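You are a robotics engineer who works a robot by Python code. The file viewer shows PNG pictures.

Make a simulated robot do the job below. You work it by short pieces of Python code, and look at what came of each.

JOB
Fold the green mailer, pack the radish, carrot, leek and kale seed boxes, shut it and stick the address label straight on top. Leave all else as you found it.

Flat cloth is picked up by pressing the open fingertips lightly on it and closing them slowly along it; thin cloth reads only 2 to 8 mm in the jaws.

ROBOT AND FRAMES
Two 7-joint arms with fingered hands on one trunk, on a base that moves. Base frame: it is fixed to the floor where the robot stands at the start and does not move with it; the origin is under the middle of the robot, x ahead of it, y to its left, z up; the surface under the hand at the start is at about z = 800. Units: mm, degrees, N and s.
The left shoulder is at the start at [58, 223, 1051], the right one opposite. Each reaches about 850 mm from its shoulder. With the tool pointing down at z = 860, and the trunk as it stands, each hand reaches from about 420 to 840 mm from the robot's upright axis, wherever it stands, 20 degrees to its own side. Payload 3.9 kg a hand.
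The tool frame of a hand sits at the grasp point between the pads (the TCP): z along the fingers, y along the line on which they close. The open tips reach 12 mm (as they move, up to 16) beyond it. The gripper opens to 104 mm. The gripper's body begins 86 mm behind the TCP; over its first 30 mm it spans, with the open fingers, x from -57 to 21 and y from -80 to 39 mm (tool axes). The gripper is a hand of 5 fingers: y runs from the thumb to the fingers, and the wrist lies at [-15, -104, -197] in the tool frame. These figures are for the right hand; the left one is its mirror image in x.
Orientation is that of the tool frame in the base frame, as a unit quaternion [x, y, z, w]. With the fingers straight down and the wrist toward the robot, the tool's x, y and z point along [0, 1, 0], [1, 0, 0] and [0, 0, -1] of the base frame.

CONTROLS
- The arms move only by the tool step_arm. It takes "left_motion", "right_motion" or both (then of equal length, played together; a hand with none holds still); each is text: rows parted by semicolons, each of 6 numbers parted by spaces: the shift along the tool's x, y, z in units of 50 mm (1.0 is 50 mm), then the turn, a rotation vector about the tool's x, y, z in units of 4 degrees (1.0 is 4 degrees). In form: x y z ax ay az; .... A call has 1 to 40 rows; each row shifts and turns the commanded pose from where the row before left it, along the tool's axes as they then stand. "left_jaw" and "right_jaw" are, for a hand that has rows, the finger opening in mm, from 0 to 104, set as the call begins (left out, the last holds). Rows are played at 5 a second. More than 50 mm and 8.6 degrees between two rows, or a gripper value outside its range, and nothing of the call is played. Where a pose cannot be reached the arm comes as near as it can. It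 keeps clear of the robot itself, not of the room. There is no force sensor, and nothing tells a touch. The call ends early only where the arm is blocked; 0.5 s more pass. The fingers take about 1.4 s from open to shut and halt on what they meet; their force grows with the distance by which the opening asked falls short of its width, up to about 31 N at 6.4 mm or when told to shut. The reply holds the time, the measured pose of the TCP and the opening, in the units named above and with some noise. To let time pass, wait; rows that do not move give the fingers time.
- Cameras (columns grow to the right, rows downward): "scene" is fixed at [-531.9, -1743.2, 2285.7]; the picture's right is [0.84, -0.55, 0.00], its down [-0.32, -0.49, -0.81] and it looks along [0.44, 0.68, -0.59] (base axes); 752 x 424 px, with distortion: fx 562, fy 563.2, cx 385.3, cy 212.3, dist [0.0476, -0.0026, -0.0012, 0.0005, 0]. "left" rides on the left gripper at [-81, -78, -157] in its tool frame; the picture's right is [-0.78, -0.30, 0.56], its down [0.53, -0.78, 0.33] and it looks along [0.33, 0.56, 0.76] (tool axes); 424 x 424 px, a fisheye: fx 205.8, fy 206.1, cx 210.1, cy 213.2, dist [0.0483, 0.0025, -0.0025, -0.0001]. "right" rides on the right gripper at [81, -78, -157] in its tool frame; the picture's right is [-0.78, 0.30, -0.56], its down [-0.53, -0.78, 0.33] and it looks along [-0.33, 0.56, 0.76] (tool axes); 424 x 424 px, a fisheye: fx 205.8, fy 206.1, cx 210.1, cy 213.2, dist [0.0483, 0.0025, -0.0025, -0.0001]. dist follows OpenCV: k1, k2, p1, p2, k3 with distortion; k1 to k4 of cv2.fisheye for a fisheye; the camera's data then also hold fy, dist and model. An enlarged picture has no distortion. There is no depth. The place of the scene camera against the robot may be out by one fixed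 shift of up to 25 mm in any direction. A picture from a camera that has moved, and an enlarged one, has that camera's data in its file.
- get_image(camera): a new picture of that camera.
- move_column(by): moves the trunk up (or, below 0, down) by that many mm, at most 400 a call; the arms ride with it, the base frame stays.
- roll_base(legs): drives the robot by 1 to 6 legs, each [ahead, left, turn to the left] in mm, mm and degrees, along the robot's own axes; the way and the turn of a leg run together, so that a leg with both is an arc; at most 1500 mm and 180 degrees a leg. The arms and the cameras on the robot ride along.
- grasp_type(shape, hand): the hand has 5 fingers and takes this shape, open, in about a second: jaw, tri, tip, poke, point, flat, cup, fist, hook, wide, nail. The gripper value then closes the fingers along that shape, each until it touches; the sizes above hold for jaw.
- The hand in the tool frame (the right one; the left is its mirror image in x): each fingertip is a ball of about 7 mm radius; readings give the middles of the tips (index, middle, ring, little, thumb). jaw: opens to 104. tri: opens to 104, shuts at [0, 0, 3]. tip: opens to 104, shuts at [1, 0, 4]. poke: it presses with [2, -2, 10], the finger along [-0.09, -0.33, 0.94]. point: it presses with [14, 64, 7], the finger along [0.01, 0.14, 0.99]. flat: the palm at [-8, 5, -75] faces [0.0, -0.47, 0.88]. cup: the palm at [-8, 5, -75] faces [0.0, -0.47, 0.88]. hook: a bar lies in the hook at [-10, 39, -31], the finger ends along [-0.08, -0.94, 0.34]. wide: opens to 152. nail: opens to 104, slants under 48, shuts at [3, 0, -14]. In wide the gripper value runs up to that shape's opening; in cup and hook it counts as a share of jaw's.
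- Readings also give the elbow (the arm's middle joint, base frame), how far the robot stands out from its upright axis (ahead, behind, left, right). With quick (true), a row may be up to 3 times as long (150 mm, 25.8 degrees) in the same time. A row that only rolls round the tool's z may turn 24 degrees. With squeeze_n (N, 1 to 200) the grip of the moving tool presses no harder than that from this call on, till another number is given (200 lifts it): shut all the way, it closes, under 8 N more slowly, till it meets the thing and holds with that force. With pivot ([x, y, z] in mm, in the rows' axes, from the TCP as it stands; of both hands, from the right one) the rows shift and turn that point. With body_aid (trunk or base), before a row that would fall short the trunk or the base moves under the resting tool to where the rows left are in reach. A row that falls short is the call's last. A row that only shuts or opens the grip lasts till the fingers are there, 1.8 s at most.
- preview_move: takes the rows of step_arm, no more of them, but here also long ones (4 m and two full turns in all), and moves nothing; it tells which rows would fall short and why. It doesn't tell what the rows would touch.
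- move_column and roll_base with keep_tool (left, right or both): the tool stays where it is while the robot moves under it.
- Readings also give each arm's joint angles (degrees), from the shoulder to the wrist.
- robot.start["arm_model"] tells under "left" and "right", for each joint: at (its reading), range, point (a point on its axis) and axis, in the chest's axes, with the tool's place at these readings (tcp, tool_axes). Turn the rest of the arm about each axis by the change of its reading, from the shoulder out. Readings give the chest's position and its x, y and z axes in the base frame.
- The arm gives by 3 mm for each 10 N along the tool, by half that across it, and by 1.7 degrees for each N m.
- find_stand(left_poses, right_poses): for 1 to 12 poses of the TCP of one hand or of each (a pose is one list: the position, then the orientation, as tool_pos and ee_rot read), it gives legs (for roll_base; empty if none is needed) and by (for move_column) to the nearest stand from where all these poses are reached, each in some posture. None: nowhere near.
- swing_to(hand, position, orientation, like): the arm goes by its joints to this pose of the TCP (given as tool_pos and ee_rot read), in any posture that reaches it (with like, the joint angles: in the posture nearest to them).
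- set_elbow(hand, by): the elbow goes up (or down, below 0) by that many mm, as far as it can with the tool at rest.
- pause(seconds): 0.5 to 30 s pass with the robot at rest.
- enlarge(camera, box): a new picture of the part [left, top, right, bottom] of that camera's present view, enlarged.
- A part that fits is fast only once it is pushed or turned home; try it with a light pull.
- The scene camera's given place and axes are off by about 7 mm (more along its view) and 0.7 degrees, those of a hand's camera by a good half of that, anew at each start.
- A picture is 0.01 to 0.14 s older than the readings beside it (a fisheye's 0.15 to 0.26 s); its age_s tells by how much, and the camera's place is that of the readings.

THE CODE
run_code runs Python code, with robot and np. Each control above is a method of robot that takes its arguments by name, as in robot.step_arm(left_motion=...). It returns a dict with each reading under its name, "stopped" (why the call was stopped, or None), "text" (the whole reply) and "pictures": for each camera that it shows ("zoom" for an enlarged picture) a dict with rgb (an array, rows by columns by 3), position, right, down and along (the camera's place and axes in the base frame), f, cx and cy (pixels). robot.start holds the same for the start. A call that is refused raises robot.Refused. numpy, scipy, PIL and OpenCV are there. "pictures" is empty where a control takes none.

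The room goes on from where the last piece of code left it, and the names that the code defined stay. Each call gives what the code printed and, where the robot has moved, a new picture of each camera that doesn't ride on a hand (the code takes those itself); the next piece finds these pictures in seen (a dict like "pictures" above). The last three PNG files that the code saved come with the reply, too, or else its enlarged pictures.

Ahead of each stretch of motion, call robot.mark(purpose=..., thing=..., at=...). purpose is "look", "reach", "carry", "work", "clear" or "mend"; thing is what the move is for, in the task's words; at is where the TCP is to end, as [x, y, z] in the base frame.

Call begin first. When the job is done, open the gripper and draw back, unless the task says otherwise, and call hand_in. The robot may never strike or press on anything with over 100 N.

Request:
begin()

```text
The code runs in /workdir/runs/start0.
clock: 0.0
left_tool_pos: [487.4, 298.2, 1050.8]
left_ee_rot: [0.707, 0.707, 0.0, -0.001]
left_grip_width: 103.6
left_shape: jaw
left_fingertips: [[-6.4, 57.9, 3.0], [11.5, 59.2, 4.5], [27.7, 60.4, -0.6], [43.0, 56.6, -18.7], [-0.3, -58.7, 3.0]]
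left_joint angles: [85.4, 50.6, -28.3, 111.3, 66.2, -115.3, 38.4]
left_elbow: [273.4, 471.2, 1018.7]
right_tool_pos: [523.0, -185.0, 1019.7]
right_ee_rot: [0.707, 0.707, -0.001, 0.0]
right_grip_width: 103.6
right_shape: jaw
right_fingertips: [[6.1, 57.3, 3.0], [-10.9, 58.8, 3.9], [-27.9, 58.8, -0.4], [-43.3, 56.8, -18.7], [0.5, -59.0, 2.1]]
right_joint angles: [96.1, 41.4, -52.5, 109.5, -115.9, 106.1, -125.6]
right_elbow: [312.4, -425.7, 1045.8]
trunk travel left (down, up): [-175.0, 216.0]
robot x, y, heading: [0.2, 0.8, -0.1]
stands out: [599.0, 423.0, 551.0, 505.0]
chest position: [21.4, 1.1, 1056.4]
chest axes: [[0.9857, -0.0001, -0.1686], [0.0, 1.0, -0.0004], [0.1686, 0.0004, 0.9857]]
at 0 s; pictures: scene
```

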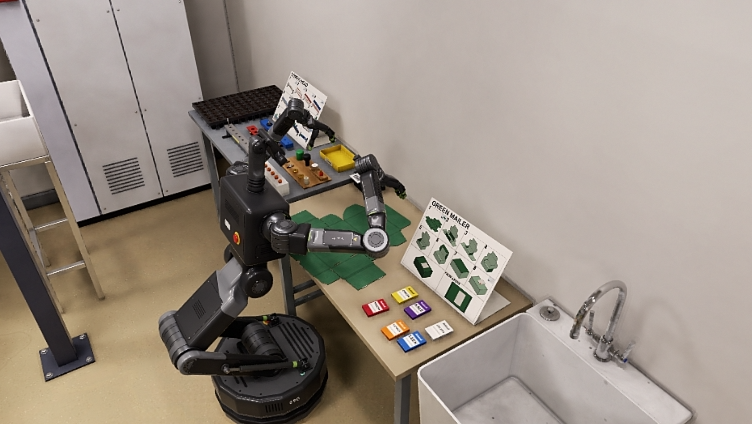

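```python
from PIL import Image
import cv2, json
print(robot.start.keys())
print(robot.start['arm_model'])
def save(p,name,scale=1):
    im=Image.fromarray(p['rgb'])
    if scale!=1: im=im.resize((int(im.width*scale),int(im.height*scale)),Image.LANCZOS)
    im.save(name)
r=robot.enlarge(camera='scene',box=[395,190,520,330]); p=r['pictures']['zoom']; print({k:v for k,v in p.items() if k!='rgb'},p['rgb'].shape); save(p,'card.png')
r=robot.enlarge(camera='scene',box=[280,190,420,300]); p=r['pictures']['zoom']; save(p,'blank.png')
r=robot.enlarge(camera='scene',box=[350,275,470,360]); p=r['pictures']['zoom']; save(p,'seeds.png')
```

```text
dict_keys(['stopped', 'text', 'clock', 'left_tool_pos', 'left_ee_rot', 'left_grip_width', 'left_shape', 'left_fingertips', 'left_joint angles', 'left_elbow', 'right_tool_pos', 'right_ee_rot', 'right_grip_width', 'right_shape', 'right_fingertips', 'right_joint angles', 'right_elbow', 'trunk travel left (down, up)', 'robot x, y, heading', 'stands out', 'chest position', 'chest axes', 'pictures', 'arm_model'])
{'left': {'at': [85.36, 50.56, -28.33, 111.32, 66.16, -115.27, 38.39], 'range': [[-66.0, 170.0], [-23.0, 147.0], [-147.0, 147.0], [2.0, 144.0], [-164.0, 164.0], [-115.0, 115.0], [-172.0, 172.0]], 'point': [[37.7, 153.1, 0.4], [37.7, 222.6, 0.5], [100.0, 298.5, -4.4], [253.9, 469.6, 1.1], [285.7, 427.4, 84.6], [321.7, 311.9, 250.9], [361.7, 311.9, 213.2]], 'axis': [[0.0001, -1.0, -0.0004], [0.0788, -0.0004, 0.9969], [-0.6332, -0.7724, 0.0497], [0.6404, -0.5589, -0.5268], [-0.1748, 0.5619, -0.8085], [-0.4253, -0.7837, -0.4527], [-0.7285, -0.0004, 0.6851]], 'slides': [False, False, False, False, False, False, False], 'tcp': [458.0, 297.0, 74.2], 'tool_axes': [[-0.0002, 1.0, 0.0004], [0.9855, 0.0001, 0.1695], [0.1695, 0.0004, -0.9855]]},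 'right': {'at': [96.06, 41.44, -52.48, 109.47, -115.88, 106.05, -125.62], 'range': [[-66.0, 170.0], [-23.0, 147.0], [-147.0, 147.0], [2.0, 144.0], [-164.0, 164.0], [-115.0, 115.0], [-172.0, 172.0]], 'point': [[37.8, -154.0, 0.3], [37.8, -223.5, 0.3], [111.0, -288.5, 8.2], [291.1, -428.4, 39.9], [325.8, -361.4, 103.6], [363.2, -200.8, 226.5], [403.2, -200.8, 188.8]], 'axis': [[0.0001, -1.0, -0.0004], [0.1077, 0.0004, -0.9942], [0.7453, -0.6619, 0.0804], [-0.4861, -0.4568, 0.745], [0.1819, 0.7809, 0.5976], [-0.5569, 0.5827, -0.5919], [0.7285, 0.0004, -0.685]], 'slides': [False, False, False, False, False, False, False], 'tcp': [499.5, -185.7, 49.8], 'tool_axes': [[-0.0001, 1.0, 0.0006], [0.9855, 0.0, 0.1696], [0.1696, 0.0006, -0.9855]]}}
{'position': array([ -531.9, -1743.2,  2285.7]), 'right': array([ 0.8374, -0.5467,  0.    ]), 'down': array([-0.3203, -0.4907, -0.8103]), 'along': array([ 0.443 ,  0.6785, -0.586 ]), 'f': 1694.7, 'cx': 158.9, 'cy': 67.0, 'age_s': 0.036} (421, 752, 3)
at 0 s; pictures: card.png, blank.png, seeds.png
```

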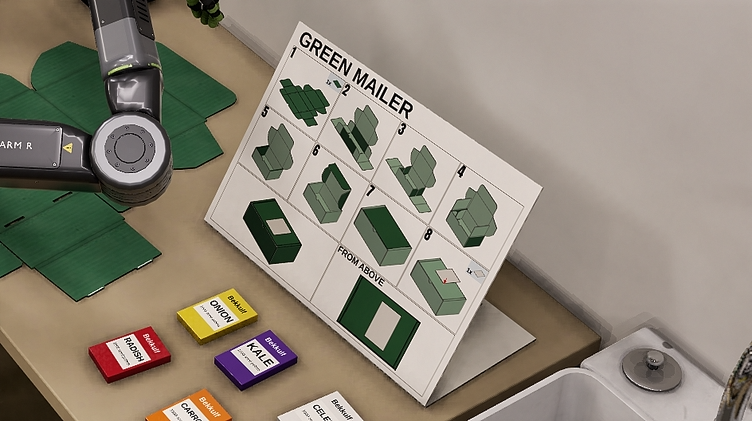

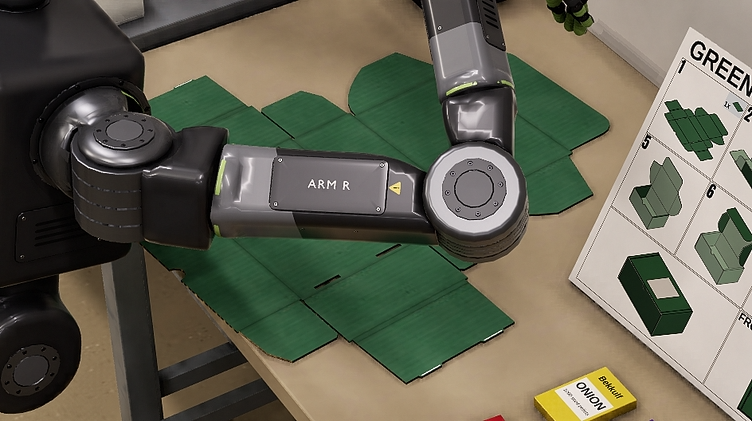

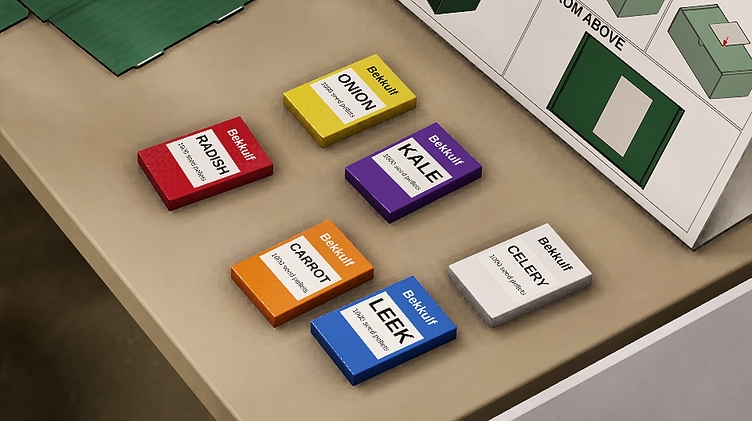

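```python
r=robot.get_image(camera='left'); pl=r['pictures']['left']; save(pl,'l.png',2); print({k:v for k,v in pl.items() if k!='rgb'})
r=robot.get_image(camera='right'); pr=r['pictures']['right']; save(pr,'r.png',2); print({k:v for k,v in pr.items() if k!='rgb'})
r=robot.enlarge(camera='scene',box=[410,205,510,275]); p=r['pictures']['zoom']; save(p,'card.png',2)
print({k:v for k,v in robot.start['pictures']['scene'].items() if k!='rgb'})
```

```text
{'position': array([ 407.2,  215.9, 1208. ]), 'right': array([-0.2964, -0.776 , -0.5568]), 'down': array([-0.7771,  0.5349, -0.3317]), 'along': array([ 0.5553,  0.3343, -0.7615]), 'f': 205.8, 'cx': 210.1, 'cy': 213.2, 'fy': 206.1, 'dist': array([ 0.0483,  0.0025, -0.0025, -0.0001]), 'model': 'fisheye', 'age_s': 0.18}
{'position': array([ 446.3, -102.2, 1176.6]), 'right': array([ 0.2975, -0.7762,  0.5559]), 'down': array([-0.7763, -0.5356, -0.3325]), 'along': array([ 0.5559, -0.3326, -0.7618]), 'f': 205.8, 'cx': 210.1, 'cy': 213.2, 'fy': 206.1, 'dist': array([ 0.0483,  0.0025, -0.0025, -0.0001]), 'model': 'fisheye', 'age_s': 0.189}
{'position': array([ -531.9, -1743.2,  2285.7]), 'right': array([ 0.8374, -0.5467,  0.    ]), 'down': array([-0.3203, -0.4907, -0.8103]), 'along': array([ 0.443 ,  0.6785, -0.586 ]), 'f': 562.0, 'cx': 385.3, 'cy': 212.3, 'fy': 563.2, 'dist': array([ 0.0476, -0.0026, -0.0012,  0.0005,  0.    ]), 'model': 'radial', 'age_s': 0.036}
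at 0 s; pictures: l.png, r.png, card.png
```

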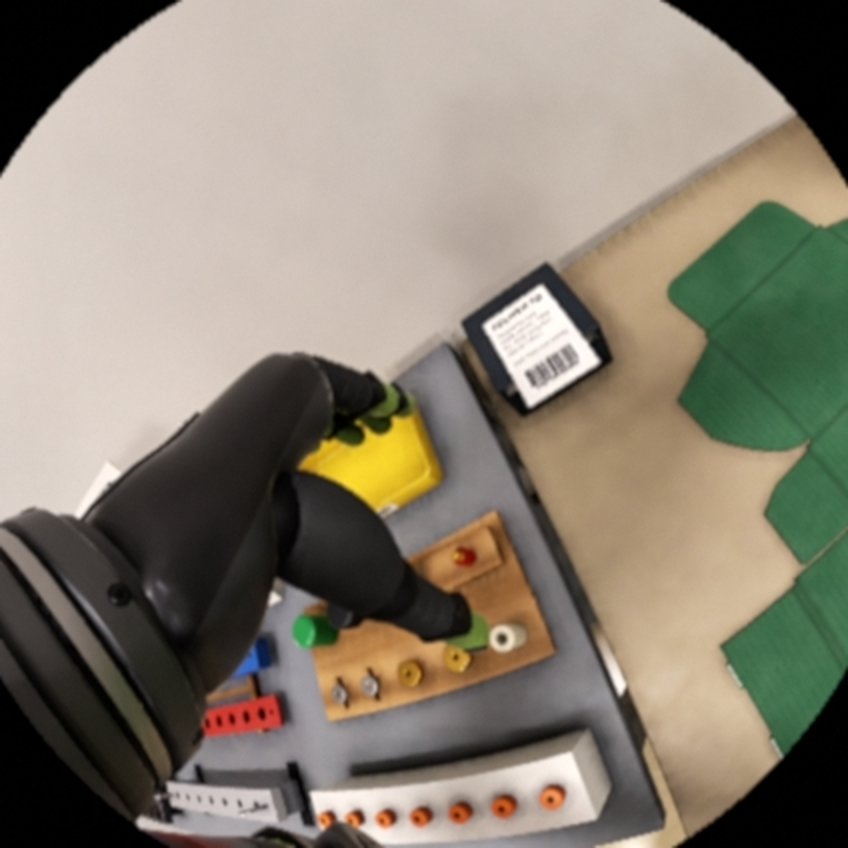

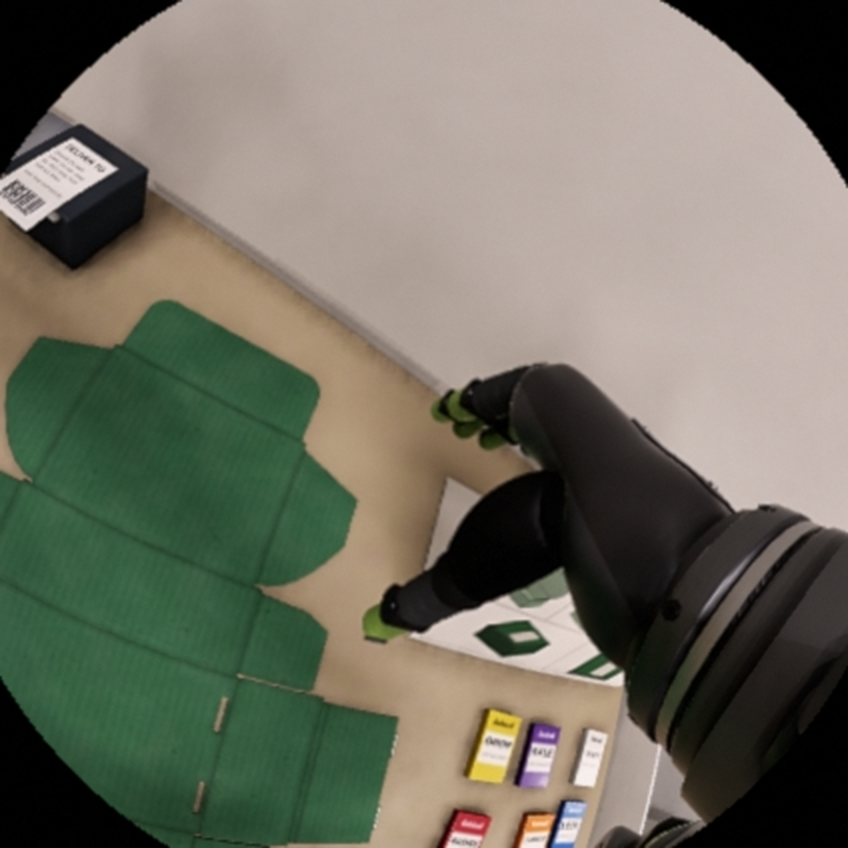

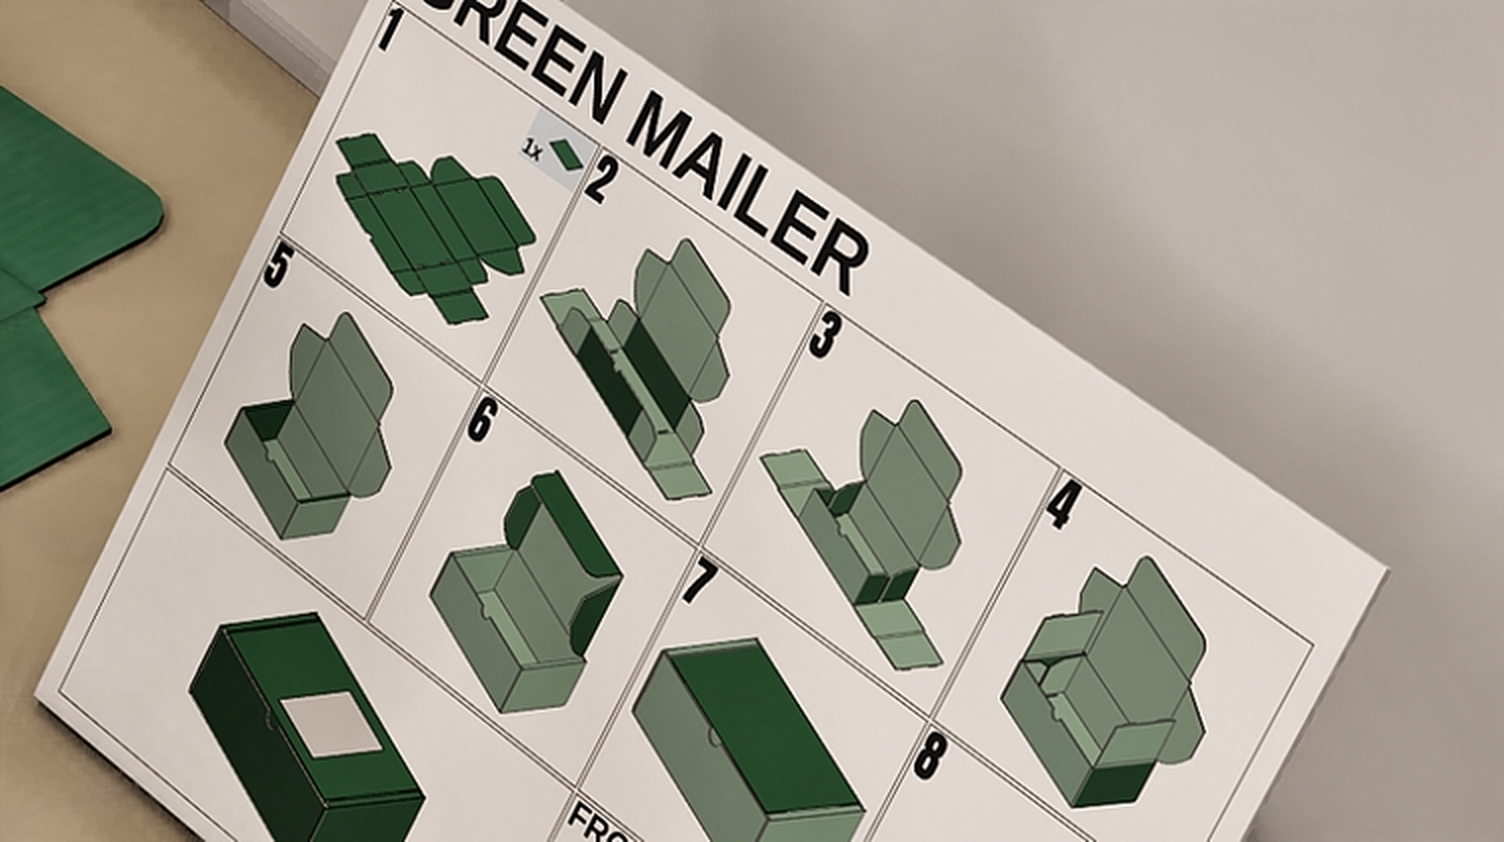

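```python
from scipy.spatial.transform import Rotation as Rot
def proj(p,P):
    P=np.asarray(P,float); d=P-p['position']
    x=d@p['right']; y=d@p['down']; z=d@p['along']
    f=p['f']; fy=p.get('fy',f); m=p.get('model',None)
    if m=='fisheye':
        r=np.hypot(x,y); th=np.arctan2(r,z); k=p['dist']
        td=th*(1+k[0]*th**2+k[1]*th**4+k[2]*th**6+k[3]*th**8)
        s=td/np.maximum(r,1e-9); u=x*s; v=y*s
        bad=th>1.15
    else:
        u=x/z; v=y/z; bad=z<=0
        if 'dist' in p and p['dist'] is not None:
            k1,k2,p1,p2,k3=p['dist']; r2=u*u+v*v; g=1+k1*r2+k2*r2**2+k3*r2**3
            u,v=u*g+2*p1*u*v+p2*(r2+2*u*u), v*g+p1*(r2+2*v*v)+2*p2*u*v
    U=np.stack([p['cx']+f*u,p['cy']+fy*v],-1)
    U[bad]=-1e4
    return U
def ray(p,uv):
    f=p['f']; fy=p.get('fy',f); m=p.get('model',None)
    u=(uv[0]-p['cx'])/f; v=(uv[1]-p['cy'])/fy
    if m=='fisheye':
        td=np.hypot(u,v); th=td; k=p['dist']
        for i in range(20): th=td/(1+k[0]*th**2+k[1]*th**4+k[2]*th**6+k[3]*th**8)
        d=np.array([u/td*np.sin(th),v/td*np.sin(th),np.cos(th)])
    else:
        if 'dist' in p and p['dist'] is not None:
            q=cv2.undistortPoints(np.array([[[u,v]]]),np.eye(3),np.array(p['dist']))[0,0]; u,v=q
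        d=np.array([u,v,1.])
    w=d[0]*p['right']+d[1]*p['down']+d[2]*p['along']
    return w/np.linalg.norm(w)
def onz(p,uv,z):
    w=ray(p,uv); return p['position']+w*(z-p['position'][2])/w[2]
def tri(obs):
    A=np.zeros((3,3)); b=np.zeros(3)
    for p,uv in obs:
        w=ray(p,uv); M=np.eye(3)-np.outer(w,w); A+=M; b+=M@p['position']
    X=np.linalg.solve(A,b)
    return X,[np.linalg.norm(np.cross(X-p['position'],ray(p,uv))) for p,uv in obs]
def ortho(p,z,x0,x1,y0,y1,s=2,grid=50,name=None):
    # picture up = +x, picture left = +y
    xs=x1-(np.arange(int((x1-x0)*s))+0.5)/s; ys=y1-(np.arange(int((y1-y0)*s))+0.5)/s
    X,Y=np.meshgrid(xs,ys,indexing='ij'); P=np.stack([X,Y,np.full_like(X,z)],-1)
    U=proj(p,P).astype(np.float32)
    im=cv2.remap(p['rgb'],U[...,0],U[...,1],cv2.INTER_CUBIC)
    if grid:
        ov=im.copy()
        for x in np.arange(np.ceil(x0/grid)*grid,x1,grid):
            r=int((x1-x)*s); cv2.line(ov,(0,r),(im.shape[1],r),(255,255,0),1)
        for y in np.arange(np.ceil(y0/grid)*grid,y1,grid):
            c=int((y1-y)*s); cv2.line(ov,(c,0),(c,im.shape[0]),(255,255,0),1)
        im=cv2.addWeighted(ov,0.3,im,0.7,0)
        for x in np.arange(np.ceil(x0/grid)*grid,x1,grid):
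            cv2.putText(im,str(int(x)),(2,int((x1-x)*s)-2),0,0.45,(255,255,255),1)
        for y in np.arange(np.ceil(y0/grid)*grid,y1,grid):
            cv2.putText(im,str(int(y)),(int((y1-y)*s)+2,12),0,0.45,(255,255,255),1)
    if name: Image.fromarray(im).save(name)
    return im
ps=robot.start['pictures']['scene']
pl0,pr0=pl,pr
ortho(pr,800,200,850,-650,350,1.4,name='or.png');
ortho(pl,800,200,850,-650,350,1.4,name='ol.png');
zb=robot.enlarge(camera='scene',box=[270,170,480,360])['pictures']['zoom']
ortho(zb,800,200,850,-650,350,1.4,name='os.png');
```

```text
at 0 s; pictures: or.png, ol.png, os.png
```

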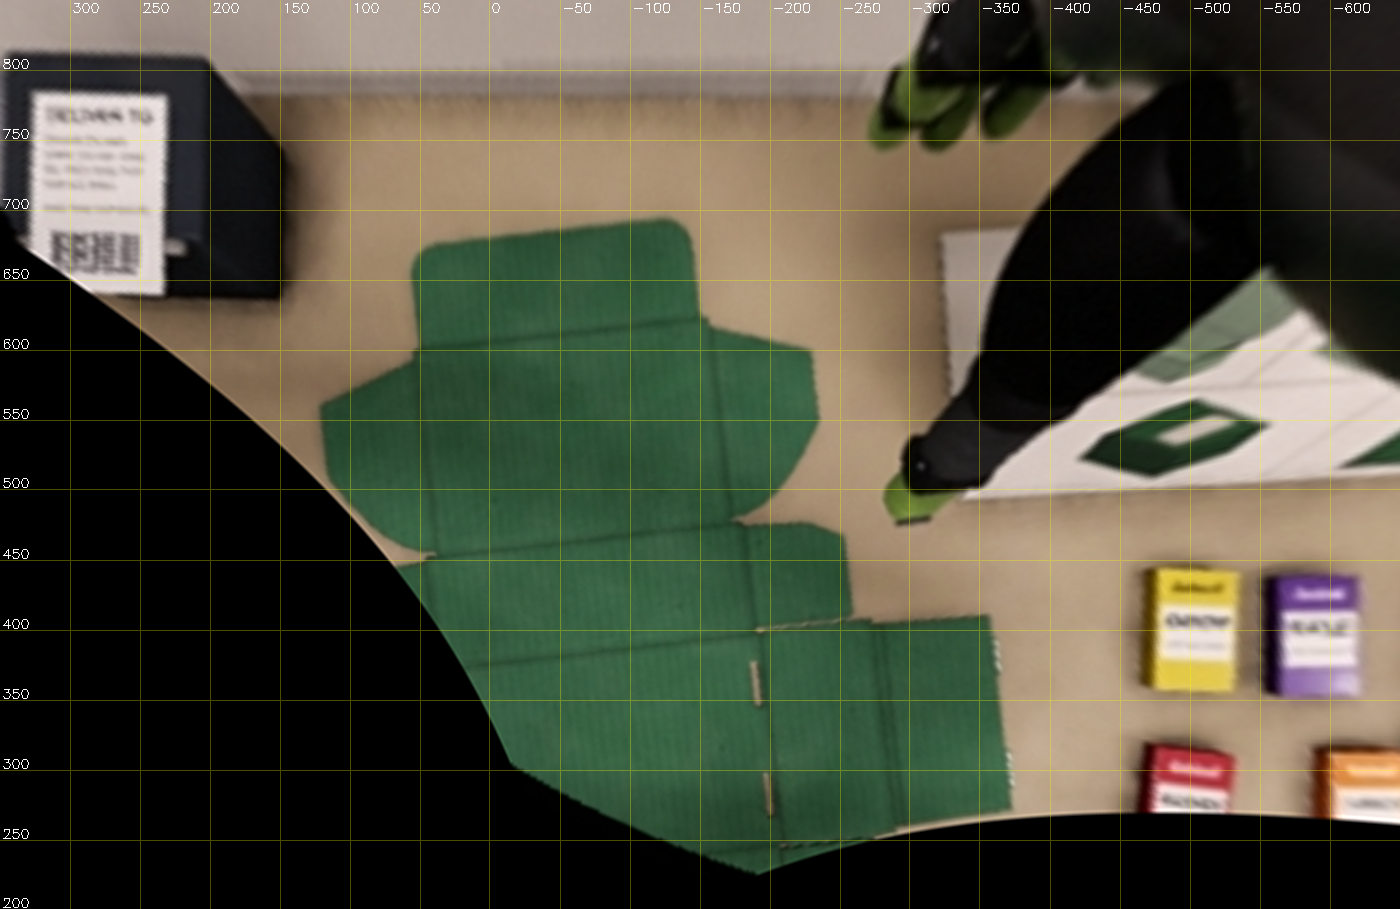

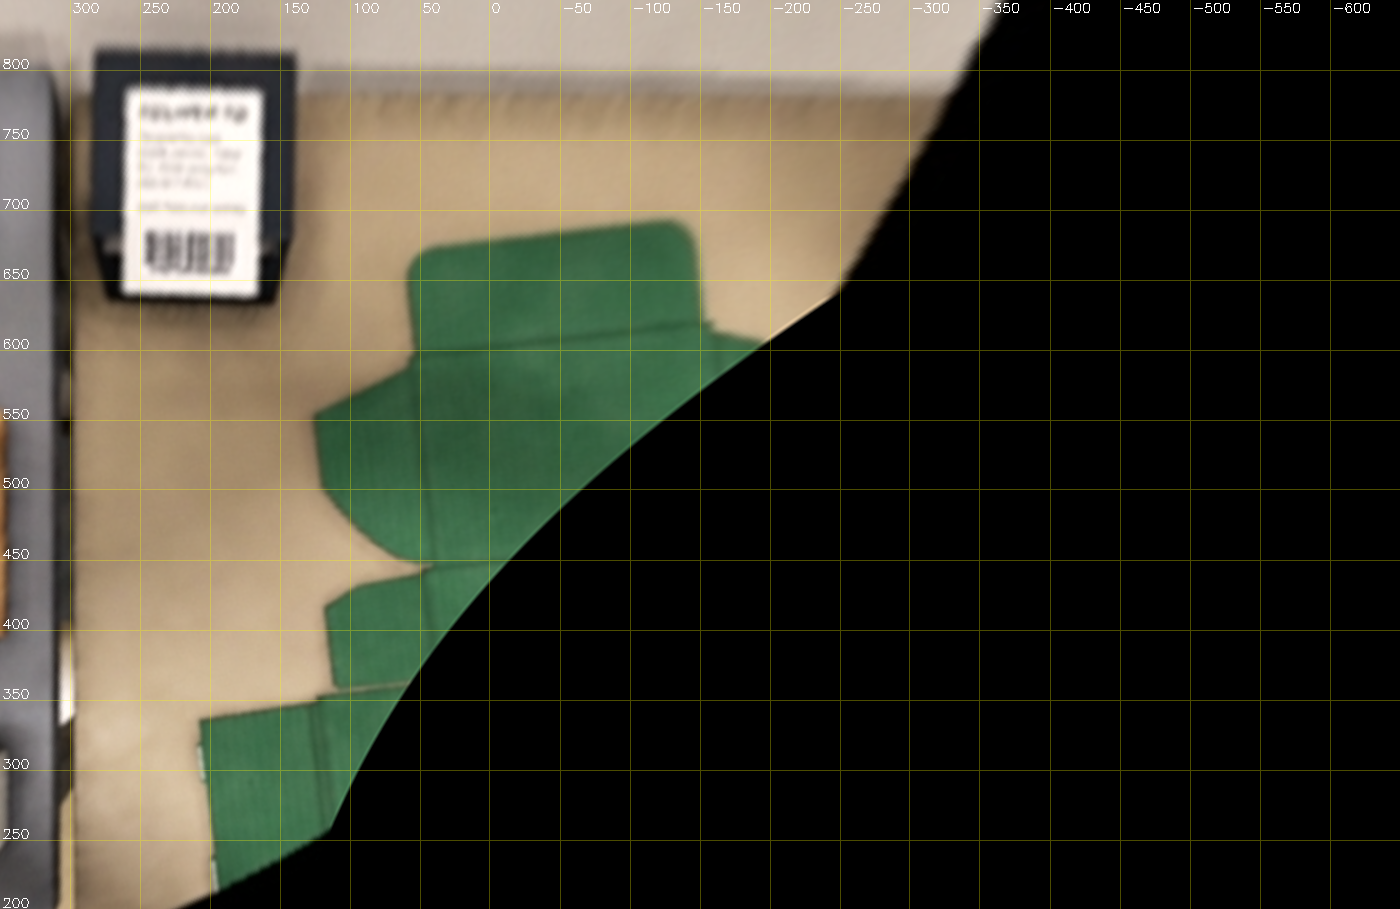

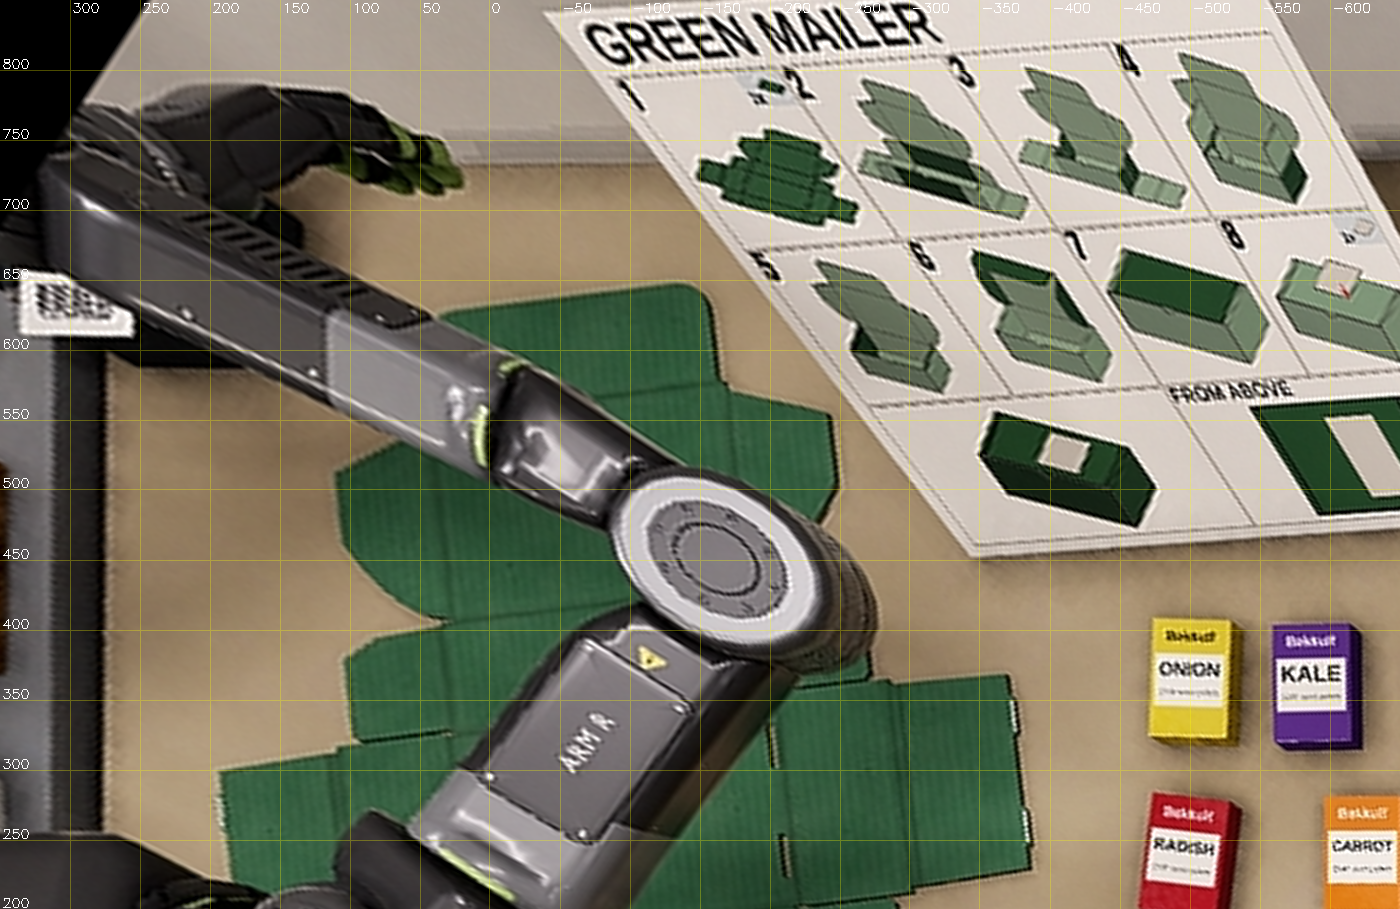

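```python
ortho(zb,800,50,750,-750,350,1.3,name='os.png');
z1=robot.enlarge(camera='scene',box=[398,193,520,330])['pictures']['zoom']
# card corners in z1 from first picture
src=np.float32([[300,22],[544,187],[424,406],[204,219]])
dst=np.float32([[0,0],[1500,0],[1500,1100],[0,1100]])
Ps=[onz(robot.enlarge(camera='scene',box=[395,190,520,330])['pictures']['zoom'],s,800) for s in src]
def warpcard(box):
    z=robot.enlarge(camera='scene',box=box)['pictures']['zoom']
    u=proj(z,np.array(Ps)).astype(np.float32)
    H=cv2.getPerspectiveTransform(u,dst)
    return cv2.warpPerspective(z['rgb'],H,(1500,1100),flags=cv2.INTER_CUBIC), cv2.warpPerspective(np.ones(z['rgb'].shape[:2],np.uint8),H,(1500,1100))
out=None
for box in [[395,190,520,330],[398,250,520,325],[398,195,520,265]]:
    w,m=warpcard(box)
    m=cv2.erode(m,np.ones((7,7),np.uint8))
    if out is None: out=w
    else: out[m>0]=w[m>0]
Image.fromarray(out).save('card.png')
z=robot.enlarge(camera='left',box=[215,115,325,225])['pictures']['zoom']; save(z,'lab.png',2)
```

```text
at 0 s; pictures: os.png, card.png, lab.png
```

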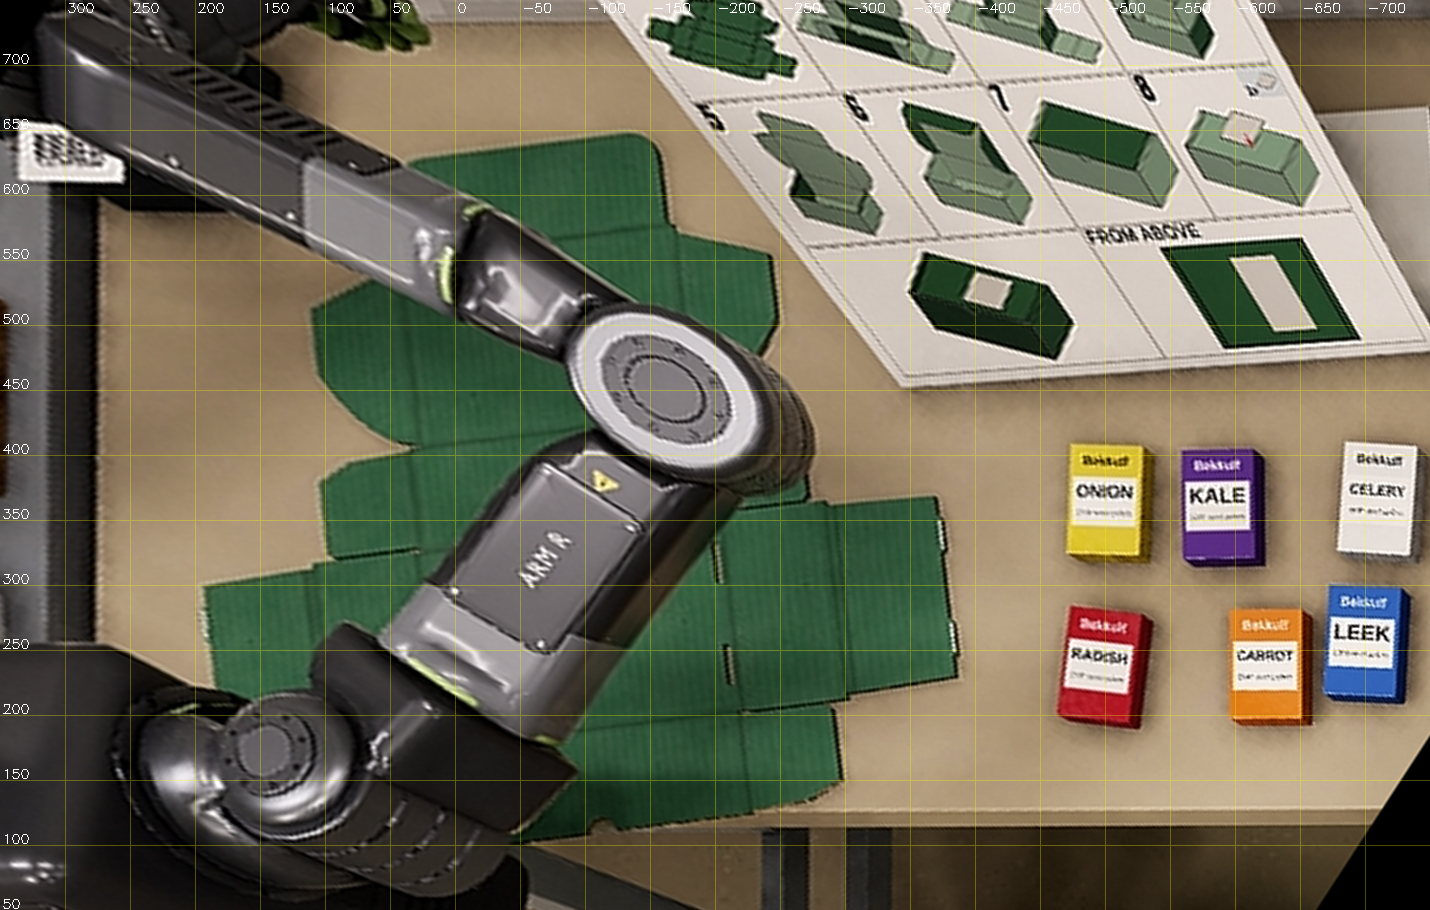

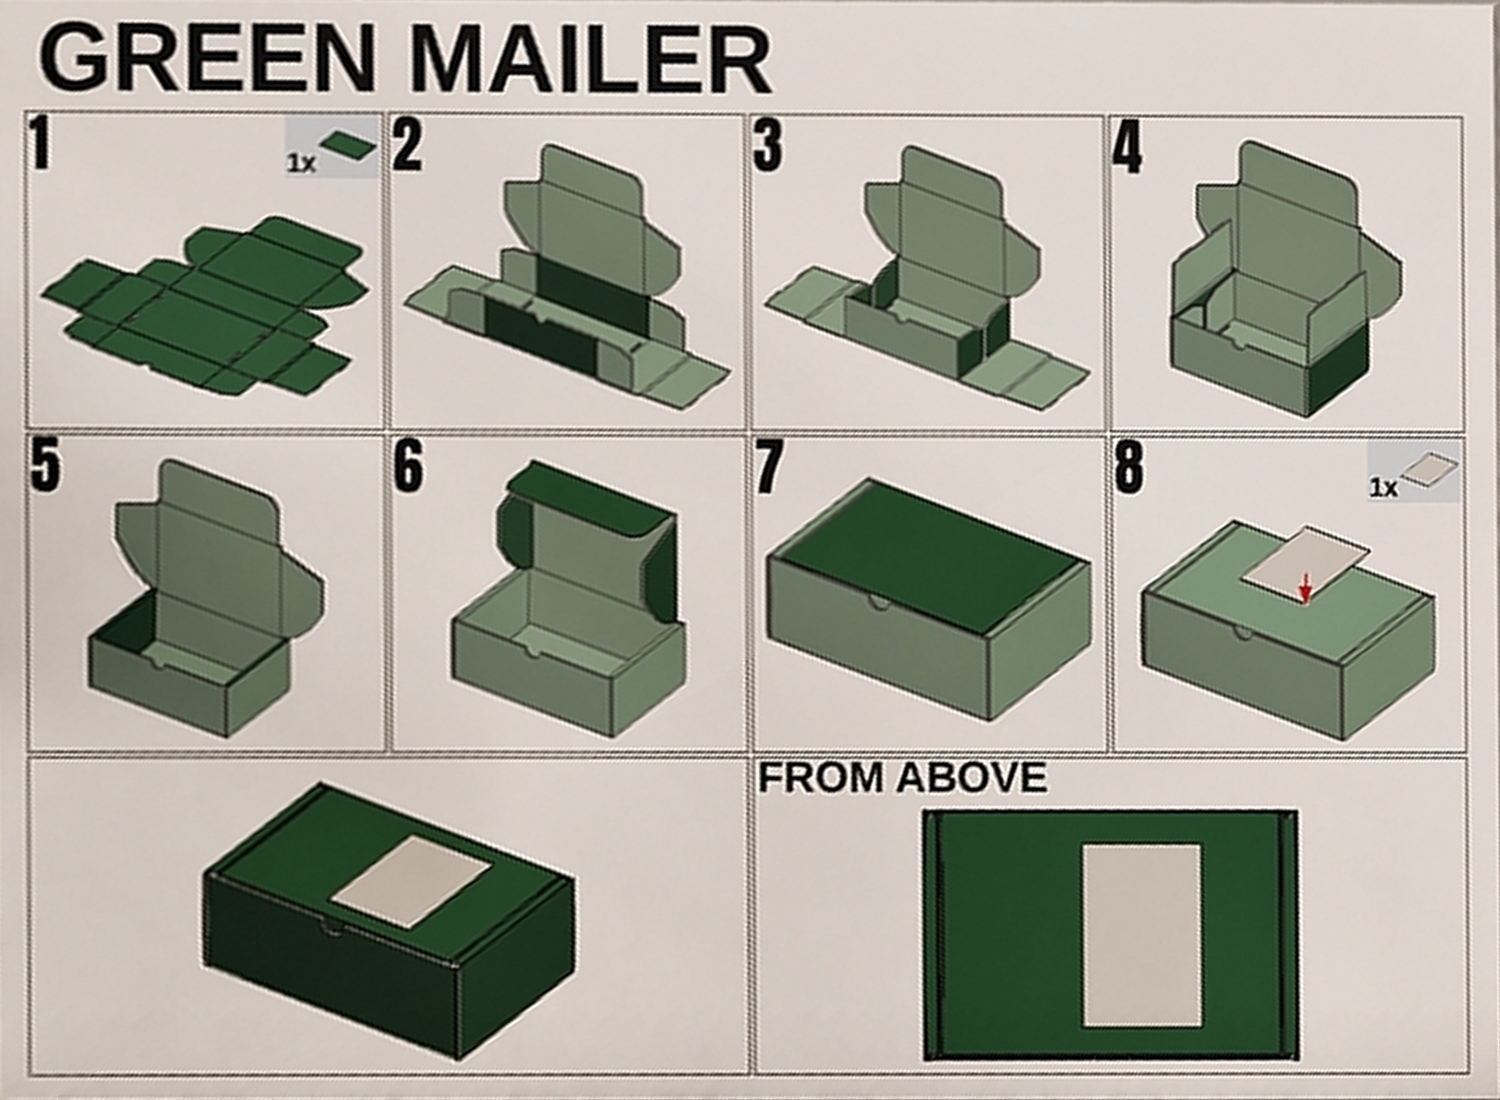

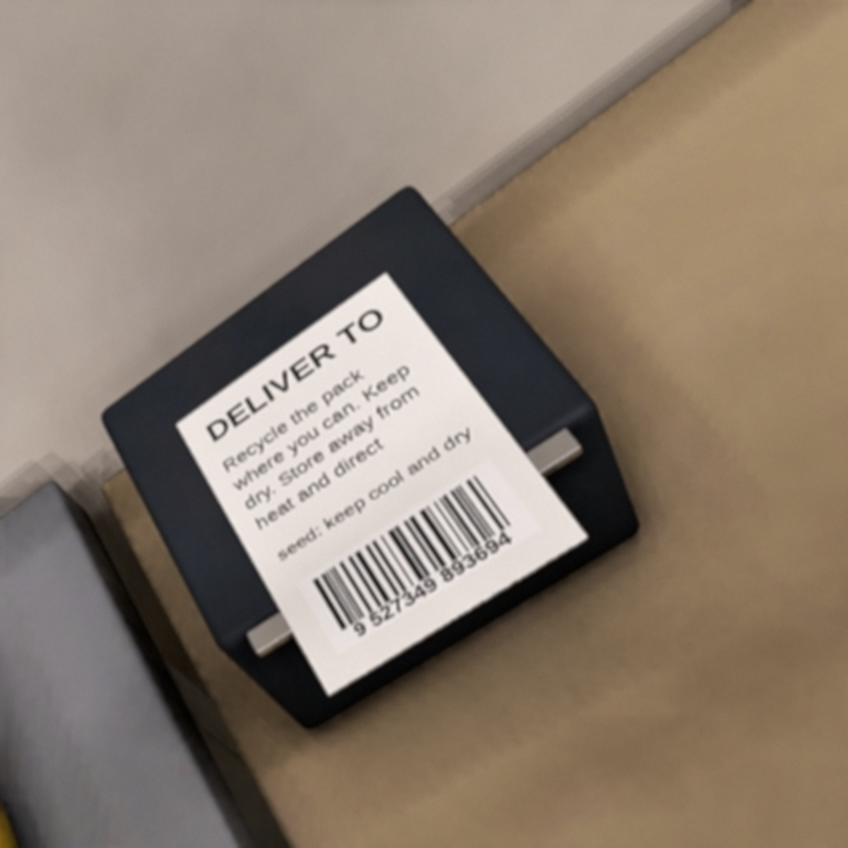

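```python
def zoom(cam,box): return robot.enlarge(camera=cam,box=[int(b) for b in box])['pictures']['zoom']
def tiles(cam,size=110,step=90,rng=(0,424,0,424)):
    T=[]
    for l in range(rng[0],rng[1]-size+step,step):
        for t in range(rng[2],rng[3]-size+step,step):
            l2=min(l,rng[1]-size); t2=min(t,rng[3]-size)
            try: T.append(zoom(cam,[l2,t2,l2+size,t2+size]))
            except Exception as e: print(l2,t2,e)
    return T
def mosaic(T,Pgrid):
    best=np.full(Pgrid.shape[:2],1e9); out=np.zeros(Pgrid.shape[:2]+(3,),np.uint8)
    for p in T:
        U=proj(p,Pgrid).astype(np.float32); h,w=p['rgb'].shape[:2]
        d=np.maximum(abs(U[...,0]-w/2)/(w/2),abs(U[...,1]-h/2)/(h/2))
        m=(d<0.99)&(d<best)
        if m.any():
            im=cv2.remap(p['rgb'],U[...,0],U[...,1],cv2.INTER_CUBIC)
            out[m]=im[m]; best[m]=d[m]
    return out
def gridP(z,x0,x1,y0,y1,s):
    xs=x1-(np.arange(int((x1-x0)*s))+0.5)/s; ys=y1-(np.arange(int((y1-y0)*s))+0.5)/s
    X,Y=np.meshgrid(xs,ys,indexing='ij'); return np.stack([X,Y,np.full_like(X,z)],-1)
def addgrid(im,x0,x1,y0,y1,s,grid=50):
    ov=im.copy()
    for x in np.arange(np.ceil(x0/grid)*grid,x1,grid):
        r=int((x1-x)*s); cv2.line(ov,(0,r),(im.shape[1],r),(255,255,0),1)
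    for y in np.arange(np.ceil(y0/grid)*grid,y1,grid):
        c=int((y1-y)*s); cv2.line(ov,(c,0),(c,im.shape[0]),(255,255,0),1)
    im=cv2.addWeighted(ov,0.3,im,0.7,0)
    for x in np.arange(np.ceil(x0/grid)*grid,x1,grid):
        cv2.putText(im,str(int(x)),(2,int((x1-x)*s)-2),0,0.45,(255,255,255),1)
    for y in np.arange(np.ceil(y0/grid)*grid,y1,grid):
        cv2.putText(im,str(int(y)),(int((y1-y)*s)+2,12),0,0.45,(255,255,255),1)
    return im
TR=tiles('right',rng=(0,340,40,424)); TL=tiles('left',rng=(200,424,70,424))
print({k:v for k,v in TR[0].items() if k!='rgb'},TR[0]['rgb'].shape,len(TR),len(TL))
B=(150,750,-450,300); 
imr=mosaic(TR,gridP(803,*B,2)); iml=mosaic(TL,gridP(803,*B,2))
Image.fromarray(addgrid(imr,*B,2)).save('or.png'); Image.fromarray(addgrid(iml,*B,2)).save('ol.png')
```

```text
{'position': array([ 446.3, -102.2, 1176.6]), 'right': array([ 0.2975, -0.7762,  0.5559]), 'down': array([-0.7763, -0.5356, -0.3325]), 'along': array([ 0.5559, -0.3326, -0.7618]), 'f': 234.9, 'cx': 503.5, 'cy': 503.5, 'age_s': 0.189} (424, 424, 3) 20 12
at 0 s; pictures: or.png, ol.png
```

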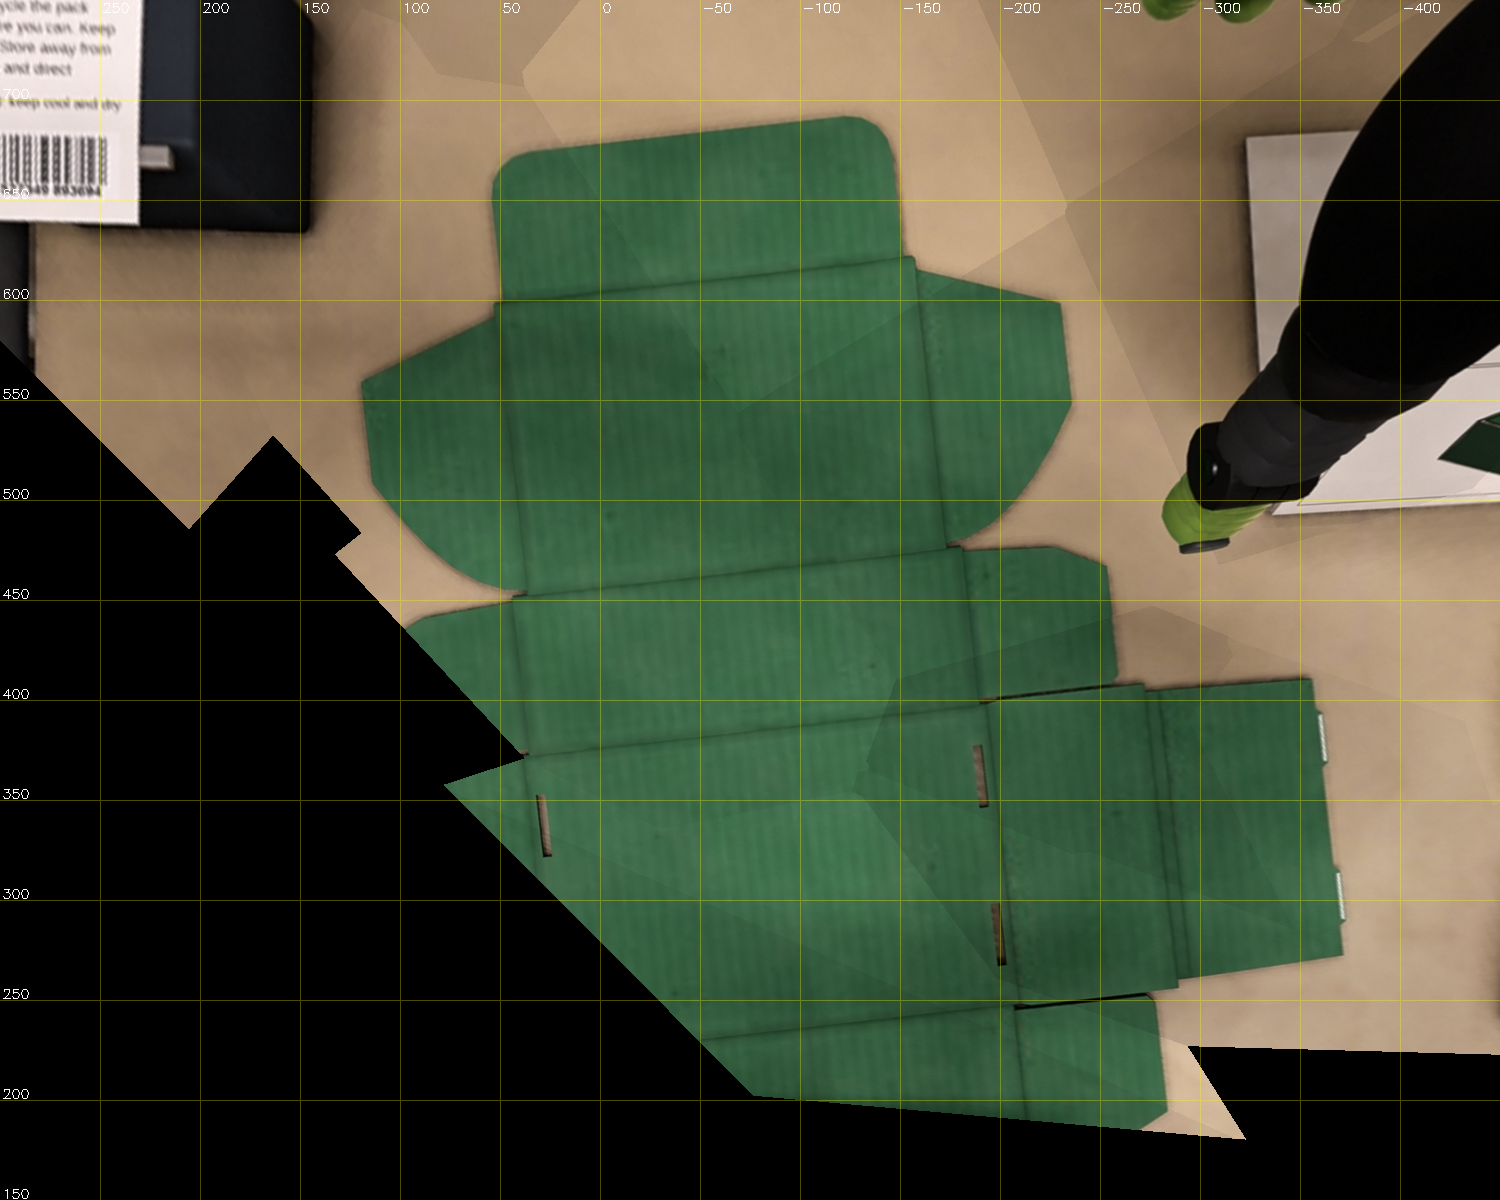

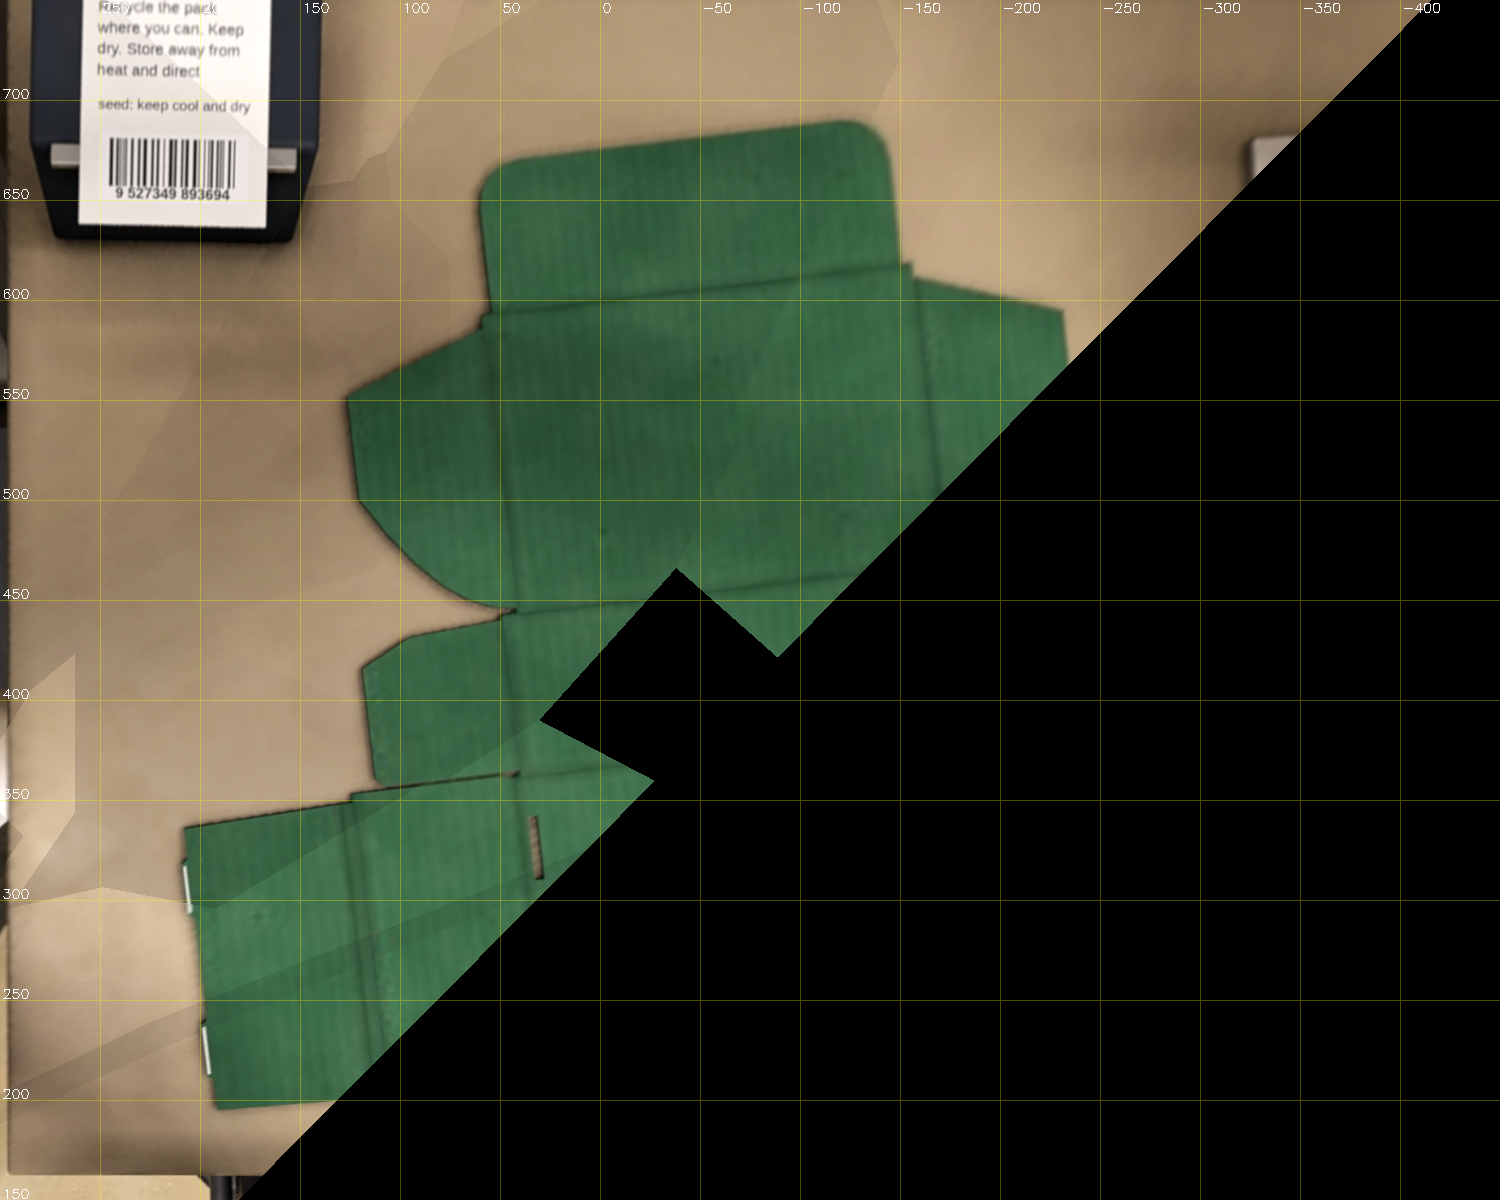

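```python
z=zoom('right',[170,160,340,330]); save(z,'a.png',2)
z=zoom('scene',[345,150,425,215]); save(z,'b.png',2)
z=zoom('scene',[320,245,400,295]); save(z,'c.png',2)
```

```text
at 0 s; pictures: a.png, b.png, c.png
```

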